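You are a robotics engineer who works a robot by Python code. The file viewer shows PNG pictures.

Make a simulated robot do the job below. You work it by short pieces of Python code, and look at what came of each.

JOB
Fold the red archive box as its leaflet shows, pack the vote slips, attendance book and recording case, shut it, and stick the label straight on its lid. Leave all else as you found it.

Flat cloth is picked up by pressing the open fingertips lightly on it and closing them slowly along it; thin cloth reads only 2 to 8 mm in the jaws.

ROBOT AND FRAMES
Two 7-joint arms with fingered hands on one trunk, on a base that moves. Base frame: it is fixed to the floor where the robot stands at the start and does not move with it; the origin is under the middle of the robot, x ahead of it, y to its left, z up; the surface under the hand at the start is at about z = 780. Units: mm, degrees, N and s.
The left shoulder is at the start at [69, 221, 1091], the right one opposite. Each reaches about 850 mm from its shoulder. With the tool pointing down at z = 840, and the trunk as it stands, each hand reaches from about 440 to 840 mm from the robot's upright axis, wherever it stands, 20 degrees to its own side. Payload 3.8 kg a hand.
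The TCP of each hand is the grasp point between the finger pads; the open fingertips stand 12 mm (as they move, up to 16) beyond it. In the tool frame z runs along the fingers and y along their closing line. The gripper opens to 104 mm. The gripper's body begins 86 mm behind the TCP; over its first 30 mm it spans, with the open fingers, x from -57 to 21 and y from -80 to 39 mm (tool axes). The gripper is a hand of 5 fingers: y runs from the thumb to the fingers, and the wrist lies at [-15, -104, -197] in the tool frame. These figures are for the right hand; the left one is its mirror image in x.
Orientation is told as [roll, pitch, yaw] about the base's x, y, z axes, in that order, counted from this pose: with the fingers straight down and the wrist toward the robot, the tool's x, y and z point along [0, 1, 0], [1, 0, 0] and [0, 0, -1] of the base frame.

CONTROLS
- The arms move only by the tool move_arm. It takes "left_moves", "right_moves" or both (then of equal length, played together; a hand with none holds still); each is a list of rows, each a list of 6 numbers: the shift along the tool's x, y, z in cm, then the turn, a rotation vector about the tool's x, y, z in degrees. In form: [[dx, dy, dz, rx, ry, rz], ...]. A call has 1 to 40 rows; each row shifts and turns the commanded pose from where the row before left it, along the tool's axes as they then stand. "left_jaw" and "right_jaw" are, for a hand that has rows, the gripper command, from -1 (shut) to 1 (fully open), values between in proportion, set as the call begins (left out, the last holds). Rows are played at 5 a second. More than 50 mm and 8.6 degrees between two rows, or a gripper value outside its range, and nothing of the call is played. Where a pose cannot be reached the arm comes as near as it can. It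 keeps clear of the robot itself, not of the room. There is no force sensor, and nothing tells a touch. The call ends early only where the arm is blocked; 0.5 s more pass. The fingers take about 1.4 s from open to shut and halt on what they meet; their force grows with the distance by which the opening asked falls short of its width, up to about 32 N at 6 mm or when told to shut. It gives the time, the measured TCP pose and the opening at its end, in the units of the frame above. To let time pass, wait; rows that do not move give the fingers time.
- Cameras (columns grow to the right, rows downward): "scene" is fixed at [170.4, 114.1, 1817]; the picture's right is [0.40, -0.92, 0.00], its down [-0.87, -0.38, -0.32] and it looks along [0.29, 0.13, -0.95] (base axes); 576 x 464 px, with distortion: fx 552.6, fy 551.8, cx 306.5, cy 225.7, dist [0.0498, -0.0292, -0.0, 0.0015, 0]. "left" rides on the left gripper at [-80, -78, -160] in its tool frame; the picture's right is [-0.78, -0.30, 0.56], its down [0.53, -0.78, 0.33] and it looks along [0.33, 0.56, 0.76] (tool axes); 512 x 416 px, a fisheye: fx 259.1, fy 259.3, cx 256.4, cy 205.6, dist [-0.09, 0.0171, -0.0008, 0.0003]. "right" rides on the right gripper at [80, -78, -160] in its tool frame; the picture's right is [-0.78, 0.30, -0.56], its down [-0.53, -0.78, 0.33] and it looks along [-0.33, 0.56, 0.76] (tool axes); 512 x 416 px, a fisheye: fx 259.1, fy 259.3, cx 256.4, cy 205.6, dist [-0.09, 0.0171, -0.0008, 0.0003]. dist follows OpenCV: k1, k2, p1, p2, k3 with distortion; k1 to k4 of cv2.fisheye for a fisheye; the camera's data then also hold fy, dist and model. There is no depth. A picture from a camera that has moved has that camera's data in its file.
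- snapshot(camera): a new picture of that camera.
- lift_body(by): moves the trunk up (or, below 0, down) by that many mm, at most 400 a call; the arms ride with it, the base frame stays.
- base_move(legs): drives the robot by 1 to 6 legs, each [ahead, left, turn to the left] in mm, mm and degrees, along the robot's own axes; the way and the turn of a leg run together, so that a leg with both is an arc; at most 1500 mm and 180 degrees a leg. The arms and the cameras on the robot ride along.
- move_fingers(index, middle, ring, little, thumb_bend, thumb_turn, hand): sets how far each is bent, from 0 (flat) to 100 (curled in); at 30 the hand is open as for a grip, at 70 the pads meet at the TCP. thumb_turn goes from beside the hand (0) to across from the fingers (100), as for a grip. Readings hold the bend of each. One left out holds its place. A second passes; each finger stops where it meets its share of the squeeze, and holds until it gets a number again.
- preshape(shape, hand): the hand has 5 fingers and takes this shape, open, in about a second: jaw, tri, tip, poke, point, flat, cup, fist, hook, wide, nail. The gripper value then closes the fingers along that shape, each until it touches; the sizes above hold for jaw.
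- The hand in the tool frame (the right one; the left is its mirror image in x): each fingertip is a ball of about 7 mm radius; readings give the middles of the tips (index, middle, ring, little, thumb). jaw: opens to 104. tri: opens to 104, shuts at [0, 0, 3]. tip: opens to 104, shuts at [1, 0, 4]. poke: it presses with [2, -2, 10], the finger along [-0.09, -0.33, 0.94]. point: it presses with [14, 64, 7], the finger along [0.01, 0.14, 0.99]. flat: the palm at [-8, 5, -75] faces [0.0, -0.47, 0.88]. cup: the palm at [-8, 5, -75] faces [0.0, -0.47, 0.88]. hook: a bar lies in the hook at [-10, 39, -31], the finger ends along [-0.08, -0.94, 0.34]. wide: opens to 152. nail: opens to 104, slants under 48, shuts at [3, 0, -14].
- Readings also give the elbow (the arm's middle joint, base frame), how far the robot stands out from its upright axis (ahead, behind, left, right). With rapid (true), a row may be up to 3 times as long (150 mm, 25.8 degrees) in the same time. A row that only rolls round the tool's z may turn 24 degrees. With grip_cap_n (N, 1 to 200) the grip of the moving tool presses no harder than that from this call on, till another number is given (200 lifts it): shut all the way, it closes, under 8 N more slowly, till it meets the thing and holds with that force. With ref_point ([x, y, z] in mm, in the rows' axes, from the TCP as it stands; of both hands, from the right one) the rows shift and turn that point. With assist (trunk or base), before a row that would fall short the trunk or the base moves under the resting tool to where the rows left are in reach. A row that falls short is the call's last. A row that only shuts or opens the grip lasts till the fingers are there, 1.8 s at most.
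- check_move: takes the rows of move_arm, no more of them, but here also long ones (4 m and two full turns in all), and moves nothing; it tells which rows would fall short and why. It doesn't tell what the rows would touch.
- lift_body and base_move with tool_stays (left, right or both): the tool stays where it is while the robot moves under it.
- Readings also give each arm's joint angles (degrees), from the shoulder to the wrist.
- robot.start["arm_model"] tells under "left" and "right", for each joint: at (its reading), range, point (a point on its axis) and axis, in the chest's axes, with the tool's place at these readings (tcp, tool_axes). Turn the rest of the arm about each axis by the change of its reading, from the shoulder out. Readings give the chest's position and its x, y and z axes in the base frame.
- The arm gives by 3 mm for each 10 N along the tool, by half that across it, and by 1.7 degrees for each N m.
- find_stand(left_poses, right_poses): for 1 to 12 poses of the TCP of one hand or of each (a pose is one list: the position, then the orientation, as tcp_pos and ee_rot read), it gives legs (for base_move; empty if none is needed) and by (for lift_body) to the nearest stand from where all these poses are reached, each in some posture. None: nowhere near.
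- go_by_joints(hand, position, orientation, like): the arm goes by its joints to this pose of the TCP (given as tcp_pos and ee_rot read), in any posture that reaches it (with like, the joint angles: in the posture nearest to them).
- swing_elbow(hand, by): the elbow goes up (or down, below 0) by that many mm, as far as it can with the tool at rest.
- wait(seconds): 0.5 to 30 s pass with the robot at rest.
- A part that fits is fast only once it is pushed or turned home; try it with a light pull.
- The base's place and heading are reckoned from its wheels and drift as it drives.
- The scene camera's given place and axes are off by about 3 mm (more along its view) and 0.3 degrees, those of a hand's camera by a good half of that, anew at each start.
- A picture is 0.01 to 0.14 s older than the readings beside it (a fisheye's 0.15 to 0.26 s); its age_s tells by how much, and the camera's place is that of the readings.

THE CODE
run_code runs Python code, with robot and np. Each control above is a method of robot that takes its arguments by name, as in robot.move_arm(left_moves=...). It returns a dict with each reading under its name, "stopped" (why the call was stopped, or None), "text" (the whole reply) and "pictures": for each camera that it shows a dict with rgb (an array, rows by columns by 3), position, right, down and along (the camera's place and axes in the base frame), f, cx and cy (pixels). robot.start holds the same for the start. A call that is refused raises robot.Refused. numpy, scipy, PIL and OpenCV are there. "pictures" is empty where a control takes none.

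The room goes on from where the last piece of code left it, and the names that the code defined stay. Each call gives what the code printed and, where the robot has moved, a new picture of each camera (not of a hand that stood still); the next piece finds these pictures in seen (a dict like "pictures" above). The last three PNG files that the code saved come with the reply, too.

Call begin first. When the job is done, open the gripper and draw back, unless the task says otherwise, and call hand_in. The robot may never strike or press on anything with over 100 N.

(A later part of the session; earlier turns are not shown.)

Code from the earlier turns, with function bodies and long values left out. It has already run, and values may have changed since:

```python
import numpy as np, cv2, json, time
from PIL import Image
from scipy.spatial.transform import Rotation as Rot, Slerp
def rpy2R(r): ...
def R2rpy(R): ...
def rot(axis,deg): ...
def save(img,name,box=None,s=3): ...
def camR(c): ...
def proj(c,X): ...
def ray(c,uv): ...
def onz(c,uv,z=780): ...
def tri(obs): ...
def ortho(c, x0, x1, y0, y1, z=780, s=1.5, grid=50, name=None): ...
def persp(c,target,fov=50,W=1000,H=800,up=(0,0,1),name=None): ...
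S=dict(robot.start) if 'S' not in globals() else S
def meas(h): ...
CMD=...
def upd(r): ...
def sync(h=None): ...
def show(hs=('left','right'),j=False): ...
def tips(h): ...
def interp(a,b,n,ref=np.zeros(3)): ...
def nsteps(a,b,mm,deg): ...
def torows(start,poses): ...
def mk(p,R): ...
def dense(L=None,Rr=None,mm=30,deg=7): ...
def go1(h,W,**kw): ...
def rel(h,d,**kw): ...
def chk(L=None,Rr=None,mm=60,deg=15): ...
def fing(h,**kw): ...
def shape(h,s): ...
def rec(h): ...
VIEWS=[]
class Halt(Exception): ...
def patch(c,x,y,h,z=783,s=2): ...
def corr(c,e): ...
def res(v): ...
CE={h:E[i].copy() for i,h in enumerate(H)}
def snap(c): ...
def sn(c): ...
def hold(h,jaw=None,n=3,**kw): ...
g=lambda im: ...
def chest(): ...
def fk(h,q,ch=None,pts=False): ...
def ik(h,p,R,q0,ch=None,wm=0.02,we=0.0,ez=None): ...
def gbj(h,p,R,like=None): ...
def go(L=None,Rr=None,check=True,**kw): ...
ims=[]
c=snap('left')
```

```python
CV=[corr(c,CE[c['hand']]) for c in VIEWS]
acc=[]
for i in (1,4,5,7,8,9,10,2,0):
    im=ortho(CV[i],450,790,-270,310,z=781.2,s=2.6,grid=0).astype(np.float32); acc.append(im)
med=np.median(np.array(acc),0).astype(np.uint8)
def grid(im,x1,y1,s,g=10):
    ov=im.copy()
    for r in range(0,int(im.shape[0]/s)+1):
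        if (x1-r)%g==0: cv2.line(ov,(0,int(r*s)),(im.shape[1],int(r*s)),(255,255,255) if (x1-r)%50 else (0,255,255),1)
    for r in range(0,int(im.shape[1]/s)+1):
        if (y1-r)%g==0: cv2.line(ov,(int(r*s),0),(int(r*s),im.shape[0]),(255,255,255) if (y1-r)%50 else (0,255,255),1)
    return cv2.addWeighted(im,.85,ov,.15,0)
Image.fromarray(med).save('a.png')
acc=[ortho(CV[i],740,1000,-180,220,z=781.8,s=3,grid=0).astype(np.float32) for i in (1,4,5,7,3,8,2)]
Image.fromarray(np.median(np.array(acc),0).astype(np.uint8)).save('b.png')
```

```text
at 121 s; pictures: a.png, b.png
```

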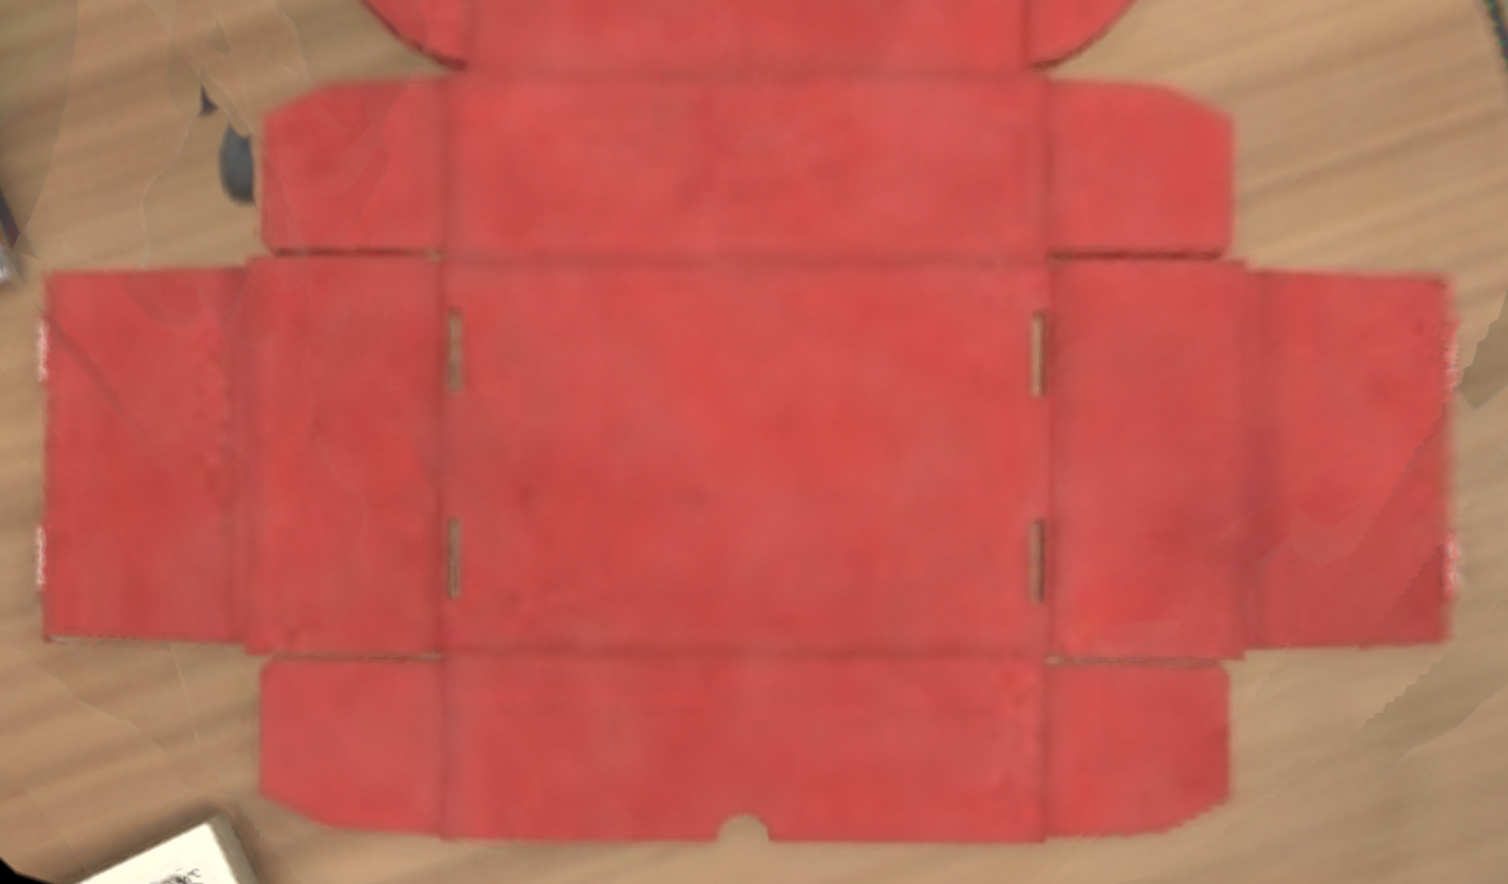

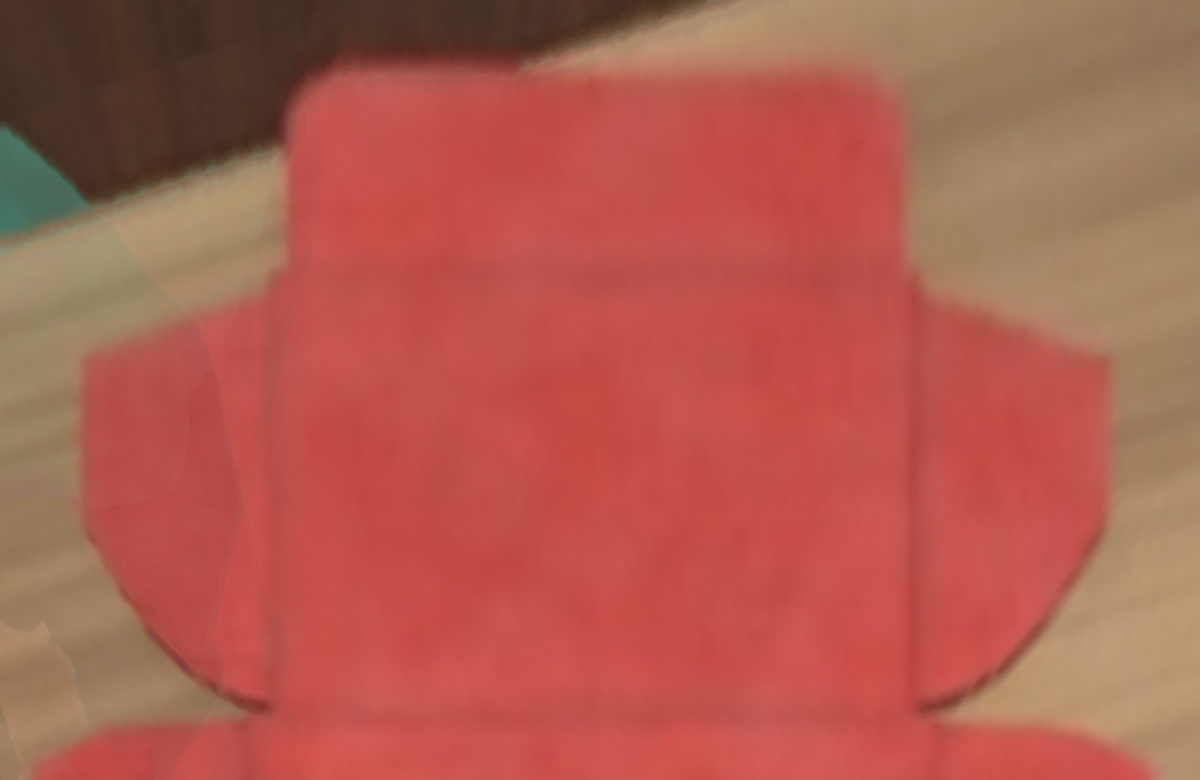

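```python
lib=r'''
BOX=dict(x=614.,y=23.4,z=780.7,yaw=-0.25,roll=0.,pitch=0.,F=0.,B=0.,eFL=0.,eFR=0.,eBL=0.,eBR=0.,SL=0.,SR=0.,rL=0.,rR=0.,iL=0.,iR=0.,lid=0.,wL=0.,wR=0.,tuck=0.) if 'BOX' not in globals() else BOX
def T4(R=np.eye(3),t=(0,0,0)):
    M=np.eye(4); M[:3,:3]=R; M[:3,3]=t; return M
def hinge(t,yaw,ang): # child frame: x outward from the crease, y along it, z = inner face normal
    return T4(rot([0,0,1],yaw)@rot([0,1,0],-ang),t)
def frames(b=None):
    b=b or BOX; Fm={}
    Fm['floor']=f=T4(Rot.from_euler('xyz',[b['roll'],b['pitch'],b['yaw']],degrees=True).as_matrix(),(b['x'],b['y'],b['z']))
    Fm['F']=f@hinge((-75.5,0,0),180,b['F']); Fm['B']=f@hinge((75.5,0,0),0,b['B'])
    Fm['eFL']=Fm['F']@hinge((0,-115.3,0),-90,b['eFL']); Fm['eFR']=Fm['F']@hinge((0,115.3,0),90,b['eFR'])
    Fm['eBL']=Fm['B']@hinge((0,115.3,0),90,b['eBL']); Fm['eBR']=Fm['B']@hinge((0,-115.3,0),-90,b['eBR'])
    for s,g in (('L',1),('R',-1)):
        Fm['S'+s]=f@hinge((0,117.5*g,0),90*g,b['S'+s])
        Fm['r'+s]=Fm['S'+s]@hinge((74,0,0),0,b['r'+s]); Fm['i'+s]=Fm['r'+s]@hinge((7,0,0),0,b['i'+s])
    Fm['lid']=Fm['B']@hinge((72.8,0,0),0,b['lid'])
    Fm['wL']=Fm['lid']@hinge((0,107,0),90,b['wL']); Fm['wR']=Fm['lid']@hinge((0,-107,0),-90,b['wR'])
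    Fm['tuck']=Fm['lid']@hinge((148,0,0),0,b['tuck'])
    return Fm
_ear=np.array([(0,2.5),(66,2.5),(71,7),(71,54),(44,67),(0,69.5)])
_wing=np.array([(0,2),(10,5),(28,18),(43,35),(62,62),(63.5,120),(0,141)])
_fl=np.array([1,-1])
_inn=[(0,-73),(70.3,-70.5),(70.3,-52),(73.3,-51),(73.3,-29),(70.3,-28),(70.3,28),(73.3,29),(73.3,51),(70.3,52),(70.3,70.5),(0,73)]
_sw=[(0,-76),(74,-76),(74,76),(0,76)]; _rd=[(0,-73),(7,-73),(7,73),(0,73)]
POLY=dict(floor=[(-75.5,-117.5),(75.5,-117.5),(75.5,117.5),(-75.5,117.5)],
 F=[(0,-115.3),(71.5,-115.3),(71.5,-10),(64.5,-7),(61.5,0),(64.5,7),(71.5,10),(71.5,115.3),(0,115.3)],
 B=[(0,-115.3),(72.8,-115.3),(72.8,115.3),(0,115.3)],eFL=_ear,eFR=_ear*_fl,eBL=_ear*_fl,eBR=_ear,
 SL=_sw,SR=_sw,rL=_rd,rR=_rd,iL=_inn,iR=_inn,lid=[(0,-107),(148,-107),(148,107),(0,107)],wL=_wing*_fl,wR=_wing,
 tuck=[(0,-102.5),(47,-102.5),(57,-100),(64,-93),(67,-83),(67,83),(64,93),(57,100),(47,102.5),(0,102.5)])
POLY={k:np.array(v,float) for k,v in POLY.items()}
SLOTS=[np.array([(a-15,c-2.5),(a+15,c-2.5),(a+15,c+2.5),(a-15,c+2.5)]) for a in (-40,40) for c in (-112.2,112.2)]
def pw(k,pts,b=None,Fm=None):
    M=(Fm or frames(b))[k]; pts=np.atleast_2d(np.array(pts,float))
    if pts.shape[1]==2: pts=np.c_[pts,np.zeros(len(pts))]
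    return np.squeeze(pts@M[:3,:3].T+M[:3,3])
def bw(p): return pw('floor',p)
def bR(rpy): return rot([0,0,1],BOX['yaw'])@rpy2R(rpy)
def samp(poly,step=4):
    out=[];tn=[]
    for a,c in zip(poly,np.roll(poly,-1,0)):
        n=max(1,int(np.linalg.norm(c-a)/step)); 
        for t in (np.arange(n)+.5)/n: out.append(a+(c-a)*t); tn.append((c-a)/np.linalg.norm(c-a))
    return np.array(out),np.array(tn)
from matplotlib.path import Path as _Path
'''
try:
    import matplotlib; print('mpl ok')
except Exception as e: print(e)
lib=lib.replace("from matplotlib.path import Path as _Path\n","")
lib+=r'''
def inpoly(P_,poly):
    x,y=P_[:,0],P_[:,1]; ins=np.zeros(len(P_),bool)
    for (a,b),(c,d) in zip(poly,np.roll(poly,-1,0)):
        if b!=d: ins^=((b>y)!=(d>y))&(x<(c-a)*(y-b)/(d-b)+a)
    return ins
def visible(X,cpos,Fm,skip=None):
    vis=np.ones(len(X),bool)
    for k,M in Fm.items():
        if k==skip: continue
        Q=(X-M[:3,3])@M[:3,:3]; c=(cpos-M[:3,3])@M[:3,:3]
        m=(Q[:,2]*c[2]<0)&(np.abs(Q[:,2])>1.2)
        if m.any():
            t=Q[m,2]/(Q[m,2]-c[2]); H_=Q[m,:2]+(c[:2]-Q[m,:2])*t[:,None]
            idx=np.where(m)[0]; vis[idx[inpoly(H_,POLY[k])]]=False
    return vis
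SAMP={k:samp(v,3) for k,v in POLY.items()}; _ss=[samp(s,3) for s in SLOTS]
SAMP['floor']=(np.vstack([SAMP['floor'][0]]+[s[0] for s in _ss]),np.vstack([SAMP['floor'][1]]+[s[1] for s in _ss]))
def overlay(c,target=None,fov=60,W=900,H=750,b=None,name=None,up=None,draw=True,extra=None):
    b=b or BOX; Fm=frames(b)
    if target is None: target=pw('floor',(0,0,35),Fm=Fm)
    if up is None: up=(1,0,0) if c['model']!='fisheye' else (0,0,1)
    v=persp(c,target,fov=fov,W=W,H=H,up=up); im=v['rgb'].copy()
    if draw:
      for k in POLY:
        X=pw(k,SAMP[k][0],Fm=Fm); vis=visible(X,c['position'],Fm,k)&((X-c['position'])@v['along']>10)
        for u in proj(v,X[vis]):
            if abs(u[0])<5000 and abs(u[1])<5000: cv2.circle(im,(int(round(u[0]*8)),int(round(u[1]*8))),9,(0,255,255),-1,cv2.LINE_AA,3)
    if extra is not None:
        for u in proj(v,np.array(extra).reshape(-1,3)): cv2.circle(im,(int(u[0]),int(u[1])),4,(255,255,0),1)
    if name: Image.fromarray(im).save(name)
    v['im']=im; return v
def prep(c):
    if '_g' not in c:
        im=cv2.GaussianBlur(c['rgb'].astype(np.float32),(0,0),0.7); lg=np.log(im+12)
        red=((im[...,0]>1.75*im[...,1])&(im[...,0]>1.6*im[...,2])&(im[...,0]>45)).astype(np.uint8)
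        near=cv2.dilate(red,np.ones((3,3),np.uint8)).astype(np.float32)
        ch=np.dstack([lg[...,0]*1.5,lg[...,0]-lg[...,1]])
        c['_g']=np.dstack([cv2.Sobel(ch,cv2.CV_32F,1,0),cv2.Sobel(ch,cv2.CV_32F,0,1)])/8*near[...,None]; c['_red']=red
    return c['_g']
def score(cs,b,keys=None):
    Fm=frames(b); tot=0
    ks=keys or list(POLY)
    X=np.vstack([pw(k,SAMP[k][0],Fm=Fm) for k in ks]); X2=np.vstack([pw(k,SAMP[k][0]+SAMP[k][1],Fm=Fm) for k in ks])
    for c in cs:
        g=prep(c); vis=visible(X,c['position'],Fm)
        if not vis.any(): continue
        u=proj(c,X[vis]); t=proj(c,X2[vis])-u; L=np.linalg.norm(t,axis=1)+1e-9; t/=L[:,None]
        G=cv2.remap(g,u[:,:1].astype(np.float32),u[:,1:].astype(np.float32),cv2.INTER_LINEAR)[:,0]
        e=np.hypot(G[:,0]*t[:,1]-G[:,2]*t[:,0],G[:,1]*t[:,1]-G[:,3]*t[:,0])
        tot+=np.sum((np.tanh(e/0.08)-0.15)*np.minimum(L,1))
    return tot
KID=dict(F=['F','eFL','eFR'],B=['B','eBL','eBR','lid','wL','wR','tuck'],lid=['lid','wL','wR','tuck'],SL=['SL','rL','iL'],SR=['SR','rR','iR'],rL=['rL','iL'],rR=['rR','iR'])
def scan(cs,k,lo,hi,step=1.,keys=None,setit=True):
    vals=np.arange(lo,hi+1e-6,step); ks=keys or KID.get(k,[k] if k in POLY else None)
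    sc=np.array([score(cs,{**BOX,k:v},ks) for v in vals]); i=sc.argmax()
    if setit: BOX[k]=float(vals[i])
    return vals[i],sc[i]
def fit(cs,ks,keys=None,rng=3,it=2,pr=True):
    from scipy.optimize import minimize
    sc={'yaw':.4,'roll':.5,'pitch':.5,'x':1,'y':1,'z':1}
    for _ in range(it):
        for k in ks:
            s=sc.get(k,1.5); scan(cs,k,BOX[k]-rng*s,BOX[k]+rng*s,s/2,keys=keys if k in sc else None)
    s=np.array([sc.get(k,1.5) for k in ks]); x0=np.array([BOX[k] for k in ks])
    o=minimize(lambda v:-score(cs,{**BOX,**dict(zip(ks,x0+v*s))},keys),np.zeros(len(ks)),method='Nelder-Mead',options=dict(initial_simplex=np.vstack([np.zeros(len(ks)),np.eye(len(ks))*.6]),maxfev=25*len(ks),xatol=.05,fatol=.1))
    for k,v in zip(ks,x0+o.x*s): BOX[k]=float(v)
    if pr: print({k:round(BOX[k],1) for k in ks},round(-o.fun))
def snaps(): return [snap(c) for c in ('scene','left','right')]
def look(cs,fovs=(30,80,80),target=None,draw=True,W=900,H=750,extra=None):
    vs=[]
    for c,n in zip(cs,'abc'):
        f=fovs[0] if c['model']!='fisheye' else fovs[1]
        vs.append(overlay(c,target,fov=f,name=n+'.png',draw=draw,W=W,H=H,extra=extra))
    return vs
'''
open('lib5.py','w').write(lib); exec(lib)
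cs=snaps(); t0=time.time()
fit(cs,['x','y','yaw'],keys=['floor','B','eBL','eBR','lid','wL','wR','tuck','SL','SR','iL','iR'],rng=5)
print(scan(cs,'F',0,30,keys=['F']),scan(cs,'eFL',-20,20),scan(cs,'eFR',-20,20),time.time()-t0)
look(cs,(34,90));
```

```text
No module named 'matplotlib'
{'x': 619.5, 'y': 23.8, 'yaw': 0.9} 725
(np.float64(3.0), np.float64(154.17493965873683)) (np.float64(0.0), np.float64(64.31595040448578)) (np.float64(0.0), np.float64(30.135869167279775)) 1.9038565158843994
at 121 s; pictures: a.png, b.png, c.png
```

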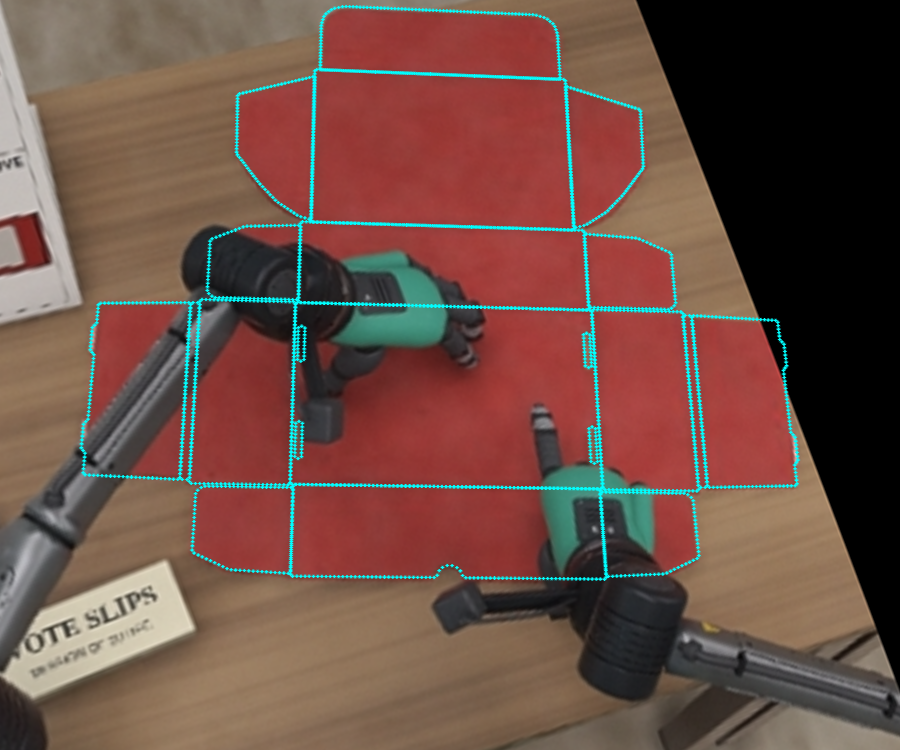

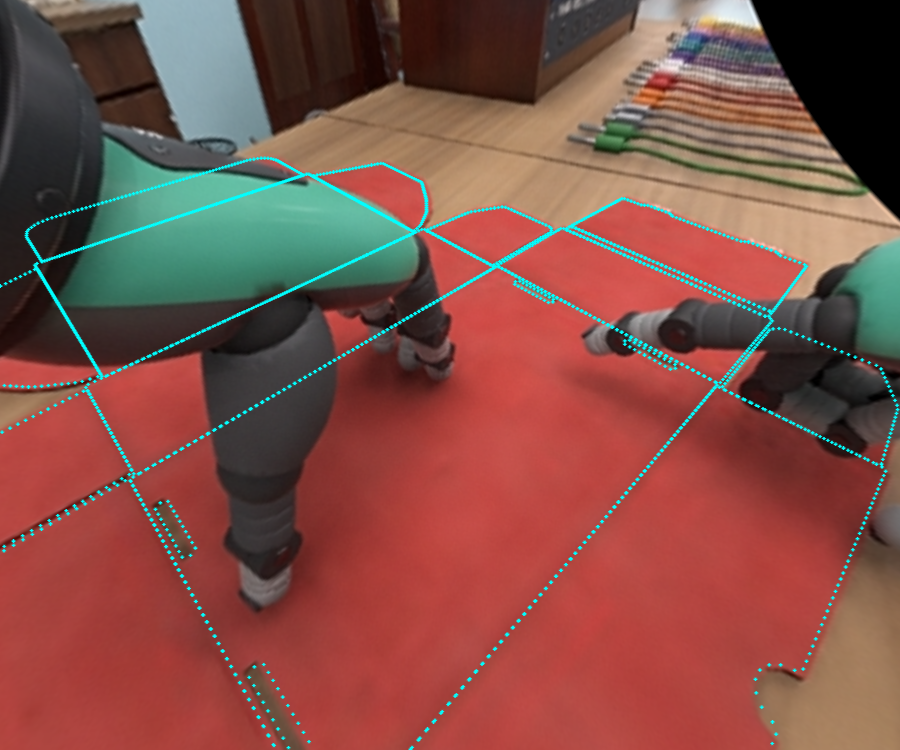

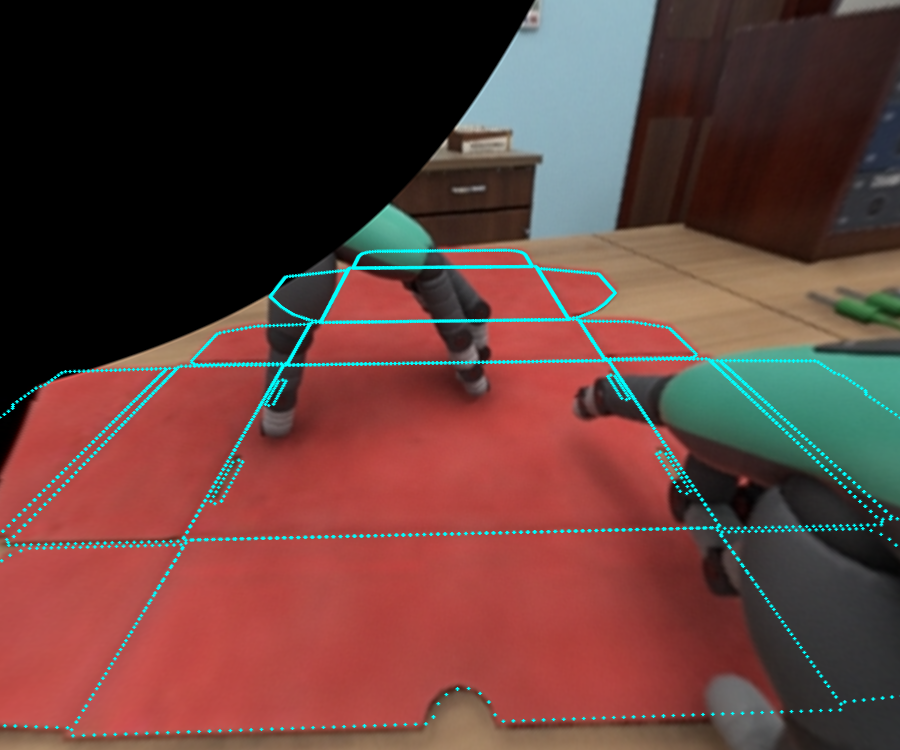

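```python
go(Rr=[([499,-55,795],[0,-2,0])],mm=2); print(tips('right')[4])
cs=snaps(); print([ (f,round(score(cs,{**BOX,'F':f},['F','eFL']))) for f in range(0,24,1)])
scan(cs,'F',0,30)
overlay(cs[1],[475,-30,785],fov=40,name='a.png');
```

```text
right [499.1 -53.8 794.1] [-0.1 -2.  -0.1] err [ 0.1  1.2 -0.9] [-0.1  0.  -0.1] gap 109.4 [0.0, 93.0, 95.0, 96.0, 44.0, 100.0] 
[471.2 -52.6 807.6]
[(0, 186), (1, 189), (2, 181), (3, 169), (4, 158), (5, 152), (6, 146), (7, 138), (8, 129), (9, 117), (10, 102), (11, 86), (12, 69), (13, 56), (14, 45), (15, 39), (16, 35), (17, 32), (18, 30), (19, 27), (20, 26), (21, 28), (22, 28), (23, 27)]
at 122 s; pictures: scene, right, a.png
```

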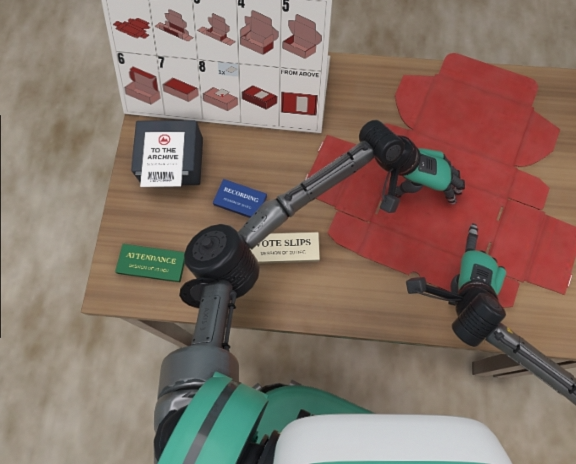

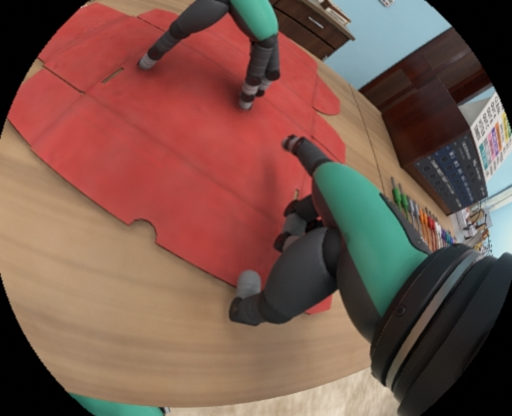

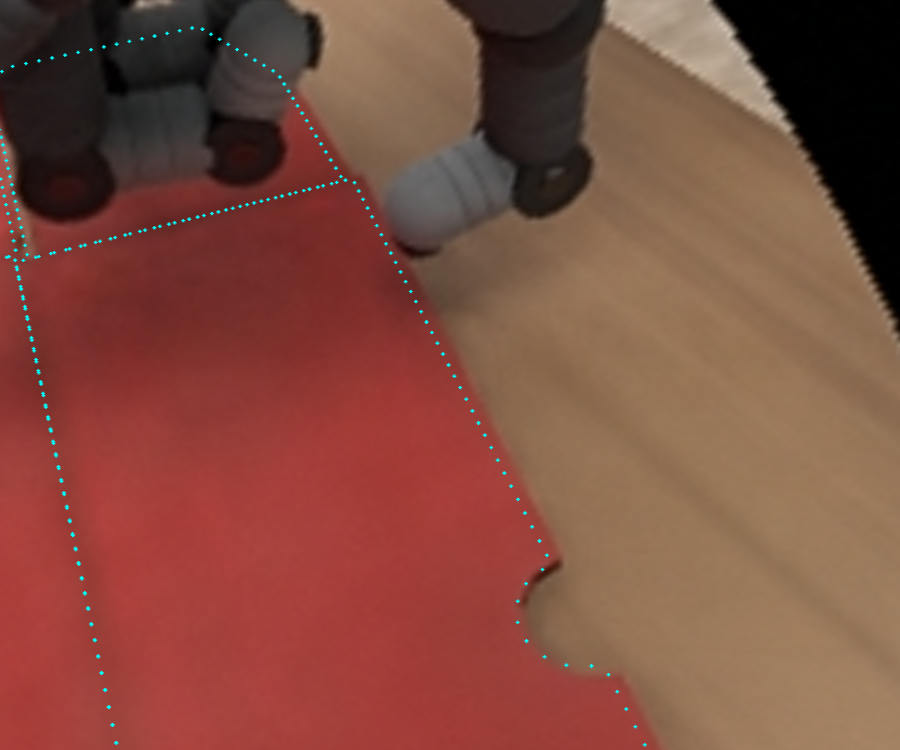

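```python
go(L=[([630,65,785],[0,0,-70])]); print(S['left_fingertips'])
cs=snaps(); BOX['F']=0
fit(cs,['x','y','yaw'])
ex=pw('F',(71.5,60))[0]; print('edge',pw('F',(71.5,60)))
Rn=rpy2R([0,-7,0]); th=np.array([1.2,-26.8,-13.7])
def thp(x,z,y=-36): return (np.array([x,y,z])-Rn@th,Rn)
go(Rr=[thp(ex-16,805),thp(ex-16,792)])
for z in (789,787,785,783):
    go(Rr=[thp(ex-16,z)],quiet=True); print(z,meas('right')[0]-CMD['right'][0],S['right_ee_rot'],tips('right')[4],S['right_fingertips'][4])
ims=[]
for dx in (-10,-7,-4,-1):
    go(Rr=[thp(ex+dx,783)],mm=1.5,quiet=True); print(dx,meas('right')[0]-CMD['right'][0],S['right_ee_rot'],tips('right')[4],S['right_fingertips'][4])
    c=snap('left'); ims.append(overlay(c,[ex,-20,785],fov=22,W=600,H=500)['im'])
Image.fromarray(np.vstack([np.hstack(ims[:2]),np.hstack(ims[2:])])).save('a.png')
```

```text
left [631.1  63.6 793.2] [  0.3  -1.3 -70. ] err [ 1.1 -1.4  8.2] [-1.1 -0.7  0. ] gap 103.5 [30.0, 30.0, 30.0, 30.0, 29.0, 97.0] 
[[-6.4, 58.3, 2.9], [11.1, 59.3, 3.8], [28.0, 60.2, -0.6], [43.5, 57.1, -18.5], [-0.4, -59.7, 2.2]]
{'x': 617.5, 'y': 23.7, 'yaw': 0.9} 904
edge [471.4 -38.6 780.7]
right [483.9 -35.8 781.5] [ 0.  -6.8 -0.2] err [ 0.2  1.4 -0.2] [ 0.   0.2 -0.2] gap 109.4 [0.0, 93.0, 95.0, 96.0, 44.0, 100.0] 
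789 [-0.2  1.7 -0.4] [0.0, -6.8, -0.2] [454.6 -34.3 789.5] [1.1, -27.4, -14.5]
787 [ 0.9  2.  -0.7] [0.0, -6.8, -0.1] [455.7 -34.  787.2] [1.1, -27.4, -14.5]
785 [1.2 2.  1. ] [0.0, -6.8, -0.1] [456.  -34.  786.9] [1.1, -27.4, -14.5]
783 [1.2 2.1 2.9] [0.1, -6.7, -0.1] [456.7 -33.7 787.7] [1.4, -26.6, -15.3]
-10 [0.  2.7 3.2] [0.1, -6.4, 0.0] [461.6 -33.1 788.1] [1.4, -26.6, -15.3]
-7 [-0.9  1.   3.7] [0.1, -6.4, 0.0] [463.7 -34.8 788.6] [1.4, -26.6, -15.3]
-4 [-1.8  2.   3.8] [0.1, -6.4, 0.0] [463.6 -33.4 788.3] [1.8, -28.8, -15.1]
-1 [-4.3  1.   4.1] [0.2, -6.3, 0.1] [464.5 -35.4 787.9] [0.9, -28.5, -14.3]
at 131 s; pictures: scene, right, left, a.png
```

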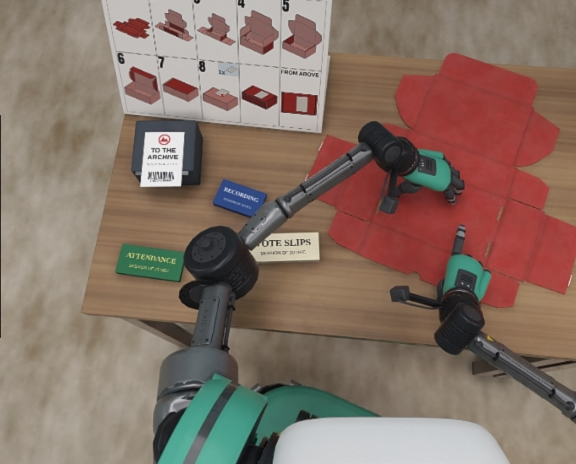

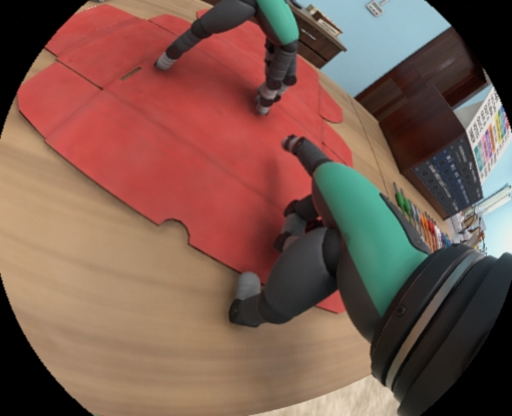

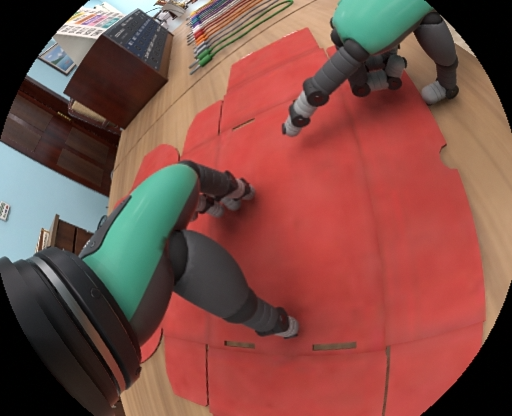

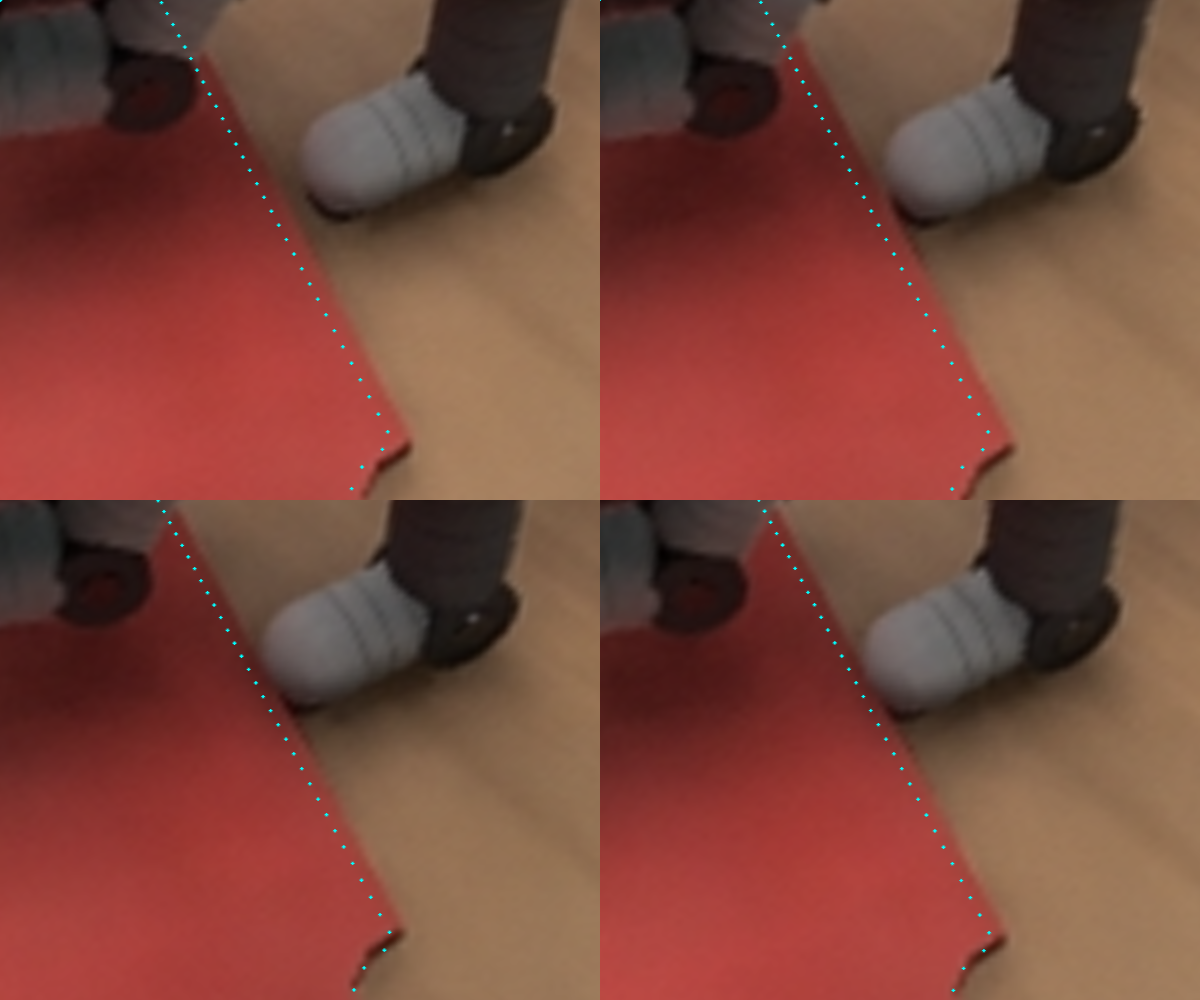

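```python
ims=[]
for dx,z in ((-1,788),(-0.5,792),(0,796),(1,800)):
    go(Rr=[thp(ex+dx,z)],mm=1.5,quiet=True); print(dx,meas('right')[0]-CMD['right'][0],S['right_ee_rot'],tips('right')[4],S['right_fingertips'][4])
    c=snap('left'); ims.append(overlay(c,[ex,-20,785],fov=22,W=600,H=500)['im'])
    cs=[c,snap('right'),snap('scene')]; print(scan(cs,'F',-2,25,setit=False))
Image.fromarray(np.vstack([np.hstack(ims[:2]),np.hstack(ims[2:])])).save('a.png')
```

```text
-1 [-1.4 -0.5 -0.4] [0.0, -6.5, 0.0] [467.4 -36.8 788.3] [0.9, -28.5, -14.3]
(np.float64(3.0), np.float64(193.1126073364353))
-0.5 [-0.2  0.5 -1.6] [-0.1, -6.6, -0.1] [469.  -35.7 791. ] [0.9, -28.5, -14.3]
(np.float64(6.0), np.float64(124.4189115300434))
0 [ 0.3  0.2 -1.6] [-0.1, -6.6, -0.1] [470. -36. 795.] [0.9, -28.5, -14.3]
(np.float64(11.0), np.float64(101.76948885962773))
1 [ 1.2  0.3 -2.1] [-0.1, -6.6, -0.2] [472.9 -35.8 799. ] [1.0, -27.5, -14.7]
(np.float64(6.0), np.float64(117.86811874954917))
at 136 s; pictures: scene, right, a.png
```

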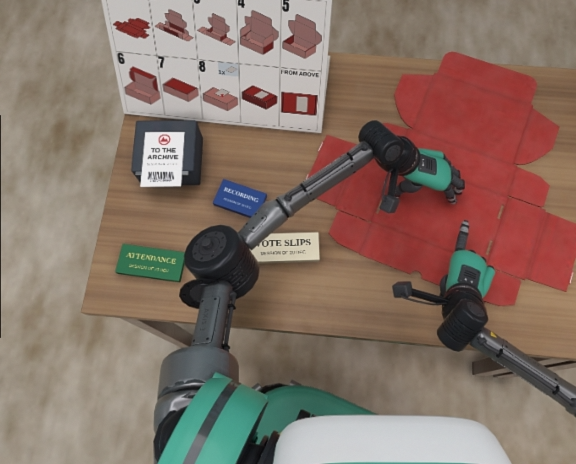

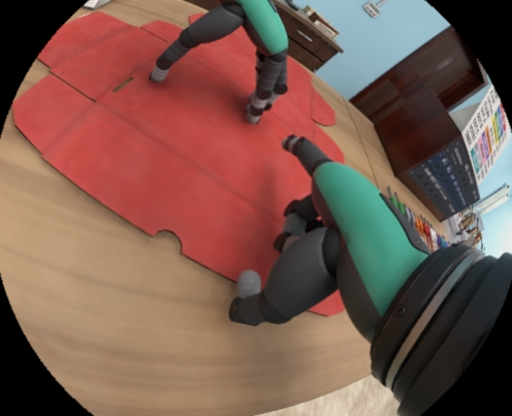

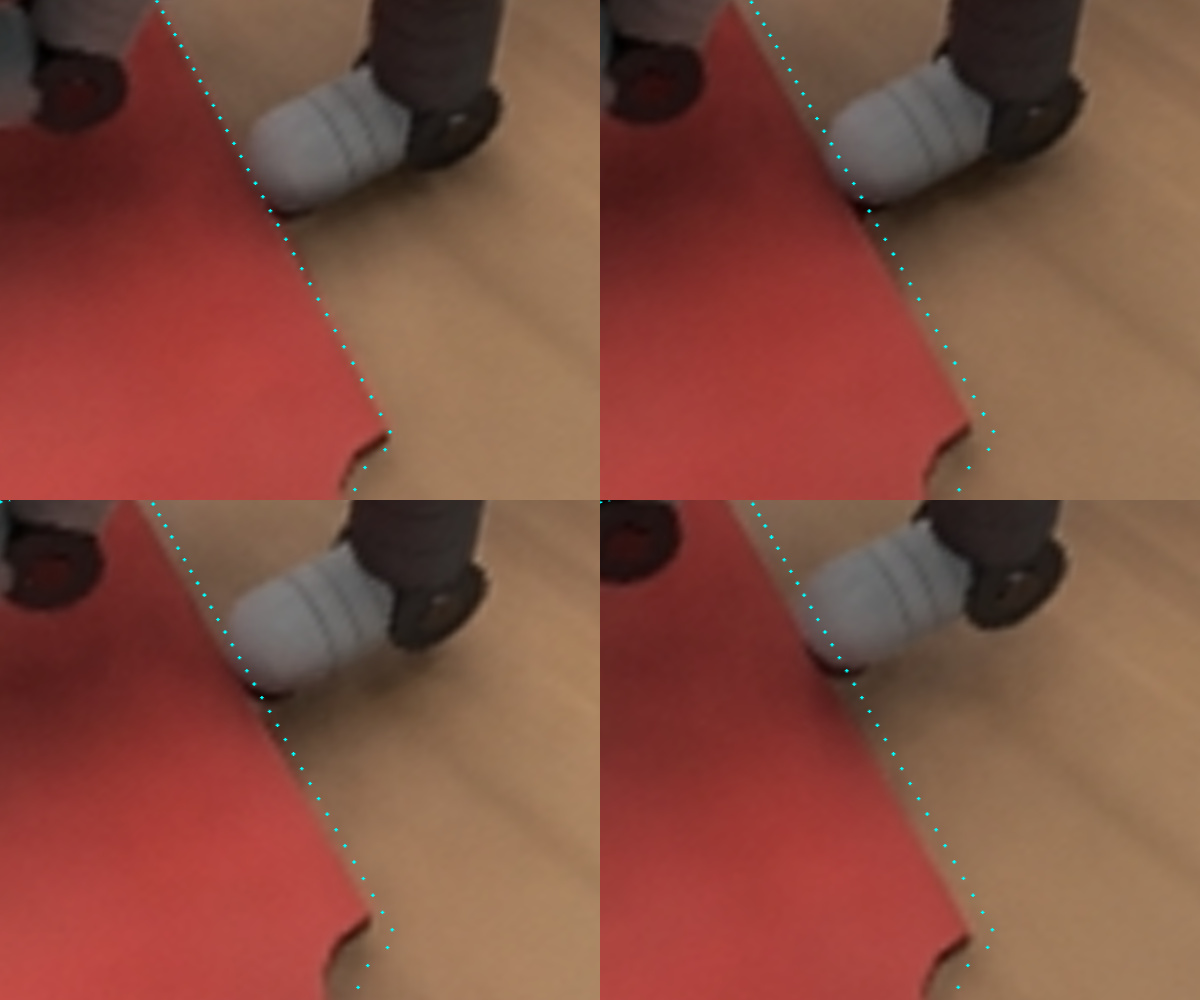

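```python
go(Rr=[thp(ex-12,803)],quiet=True)
cs=snaps(); BOX['F']=0
fit(cs,['x','y','yaw'],rng=6)
ex=pw('F',(71.5,60))[0]; print('edge',pw('F',(71.5,60)))
go(Rr=[thp(ex-14,792),thp(ex-14,784)],mm=4,quiet=True)
W=[thp(ex-8,784),thp(ex-2,785)]
for a,ov in ((3,8),(8,11),(14,13),(22,14),(30,14),(38,14)):
    W.append(thp(ex-8+ov+71.5*(1-np.cos(np.radians(a))),787+71.5*np.sin(np.radians(a))))
go(Rr=W,mm=4); print(tips('right')[4])
cs=snaps()
fit(cs,['x','y','yaw'],keys=['floor','B','eBL','eBR','lid','wL','wR','tuck','SL','SR','iL','iR'],rng=10)
print(scan(cs,'F',-2,70,keys=['F']),scan(cs,'eFL',-20,20),scan(cs,'eFR',-20,20))
look(cs,(34,90),target=[520,0,790]);
```

```text
{'x': 619.8, 'y': 21.6, 'yaw': 1.5} 876
edge [474.3 -42.2 780.7]
right [524.6 -37.  819.3] [-0.1 -6.9 -0.2] err [ 0.8  0.2 -1.4] [-0.1  0.1 -0.2] gap 109.7 [0.0, 93.0, 95.0, 96.0, 44.0, 100.0] 
[494.9 -35.7 830.9]
{'x': 625.9, 'y': 25.9, 'yaw': 2.6} 618
(np.float64(6.0), np.float64(132.99197137141886)) (np.float64(-4.0), np.float64(64.85711115568908)) (np.float64(0.0), np.float64(40.989829632250455))
at 147 s; pictures: scene, right, a.png, b.png, c.png
```

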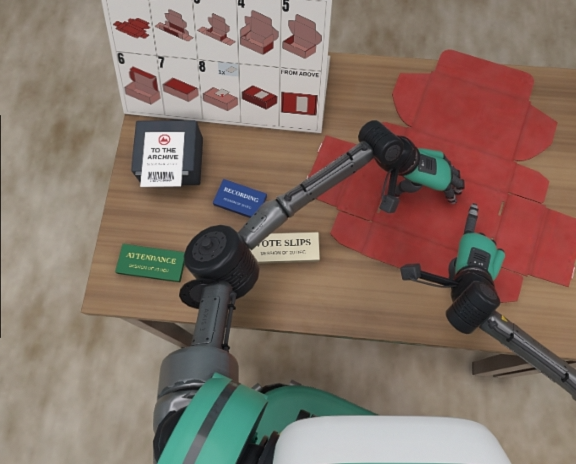

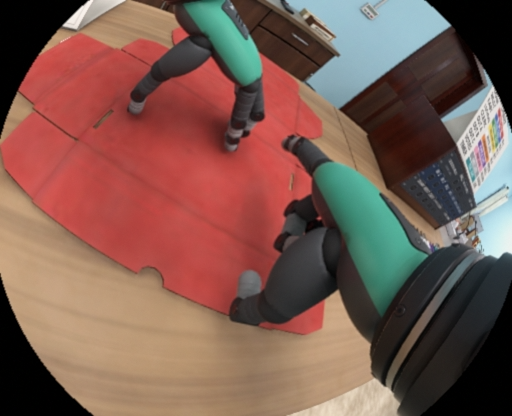

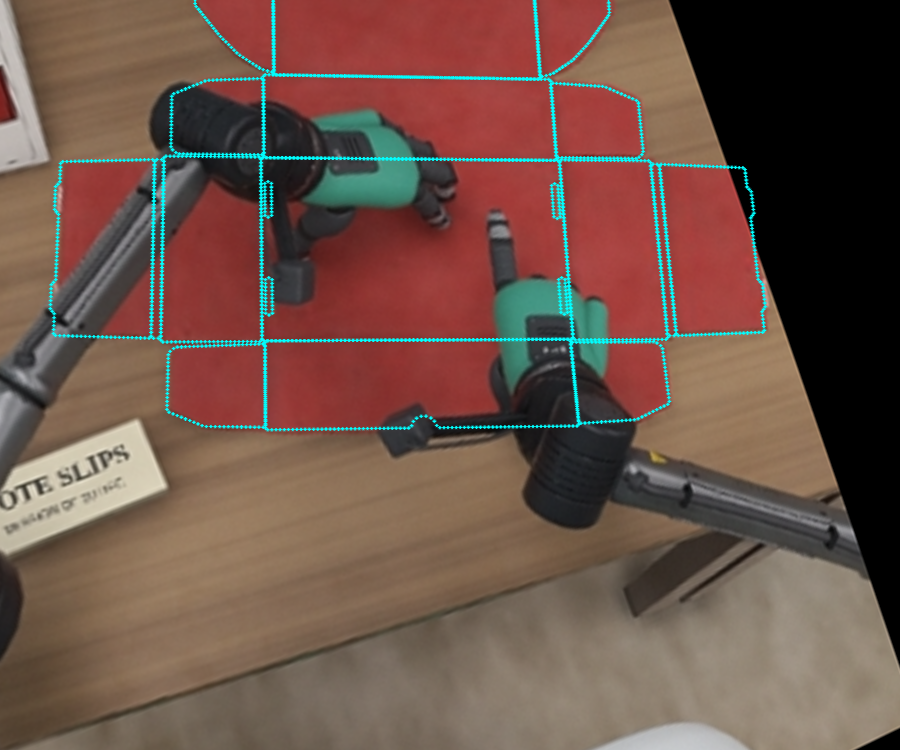

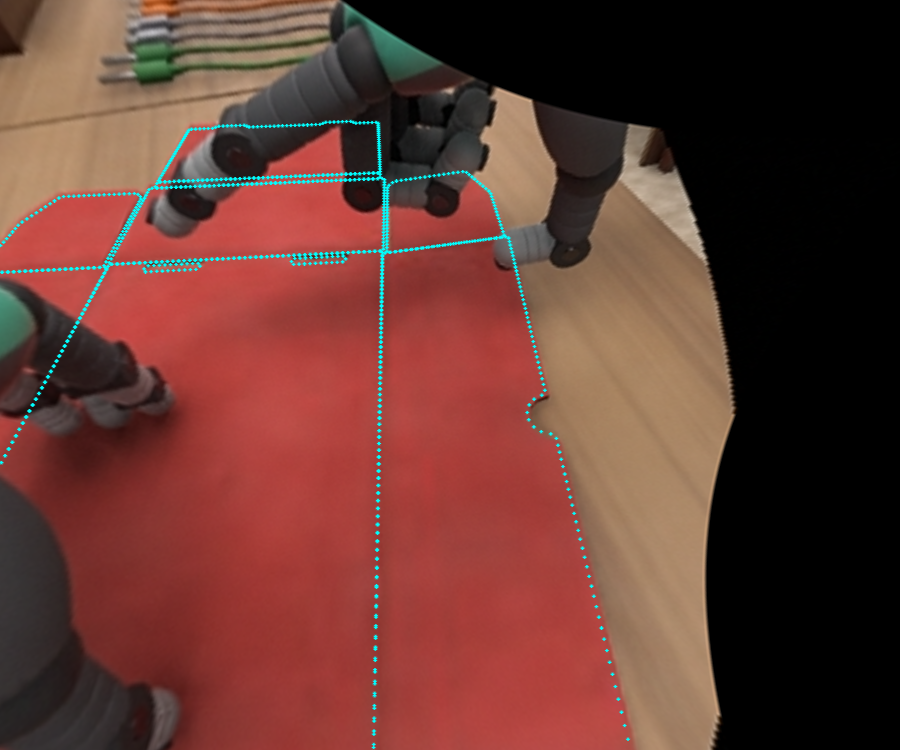

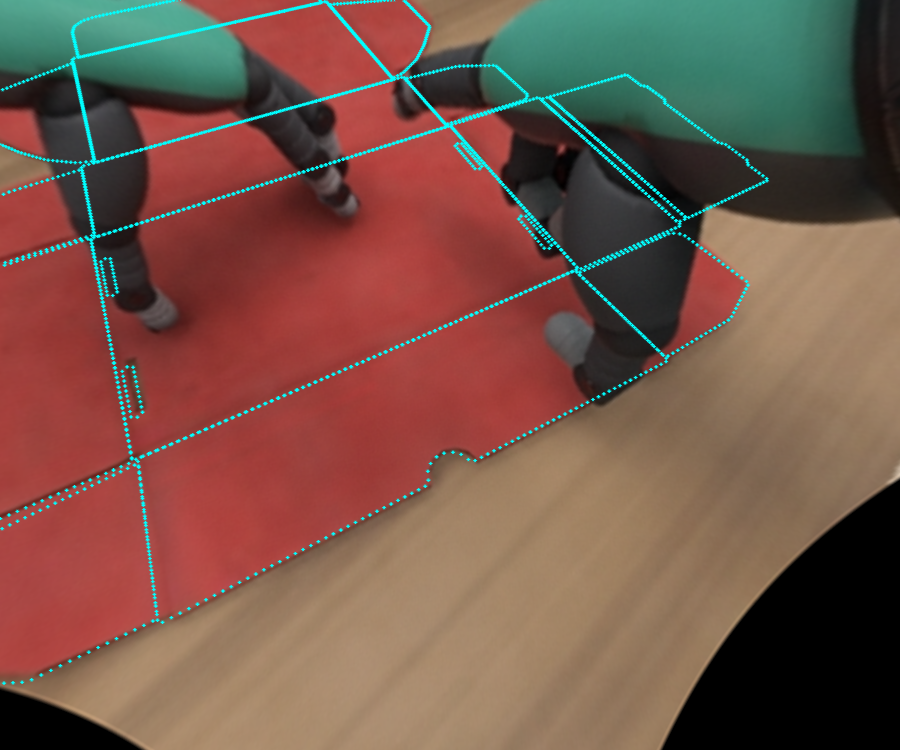

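```python
go(Rr=[([470,-60,850],[0,-7,0]),([470,-120,850],[0,-30,30])])
cs=snaps()
fit(cs,['x','y','yaw','F','eFL','eFR'],rng=4,it=3)
overlay(cs[2],[480,0,785],fov=60,name='a.png',W=1200); overlay(cs[2],[480,0,785],fov=60,name='b.png',draw=False,W=1200);
```

```text
right [ 470.5 -122.3  849.3] [  0.  -29.9  30. ] err [ 0.5 -2.3 -0.7] [-0.1  0.1  0. ] gap 109.7 [0.0, 93.0, 95.0, 96.0, 44.0, 100.0] 
{'x': 624.3, 'y': 25.7, 'yaw': 2.9, 'F': 2.6, 'eFL': -0.4, 'eFR': 0.8} 955
at 151 s; pictures: scene, right, a.png, b.png
```

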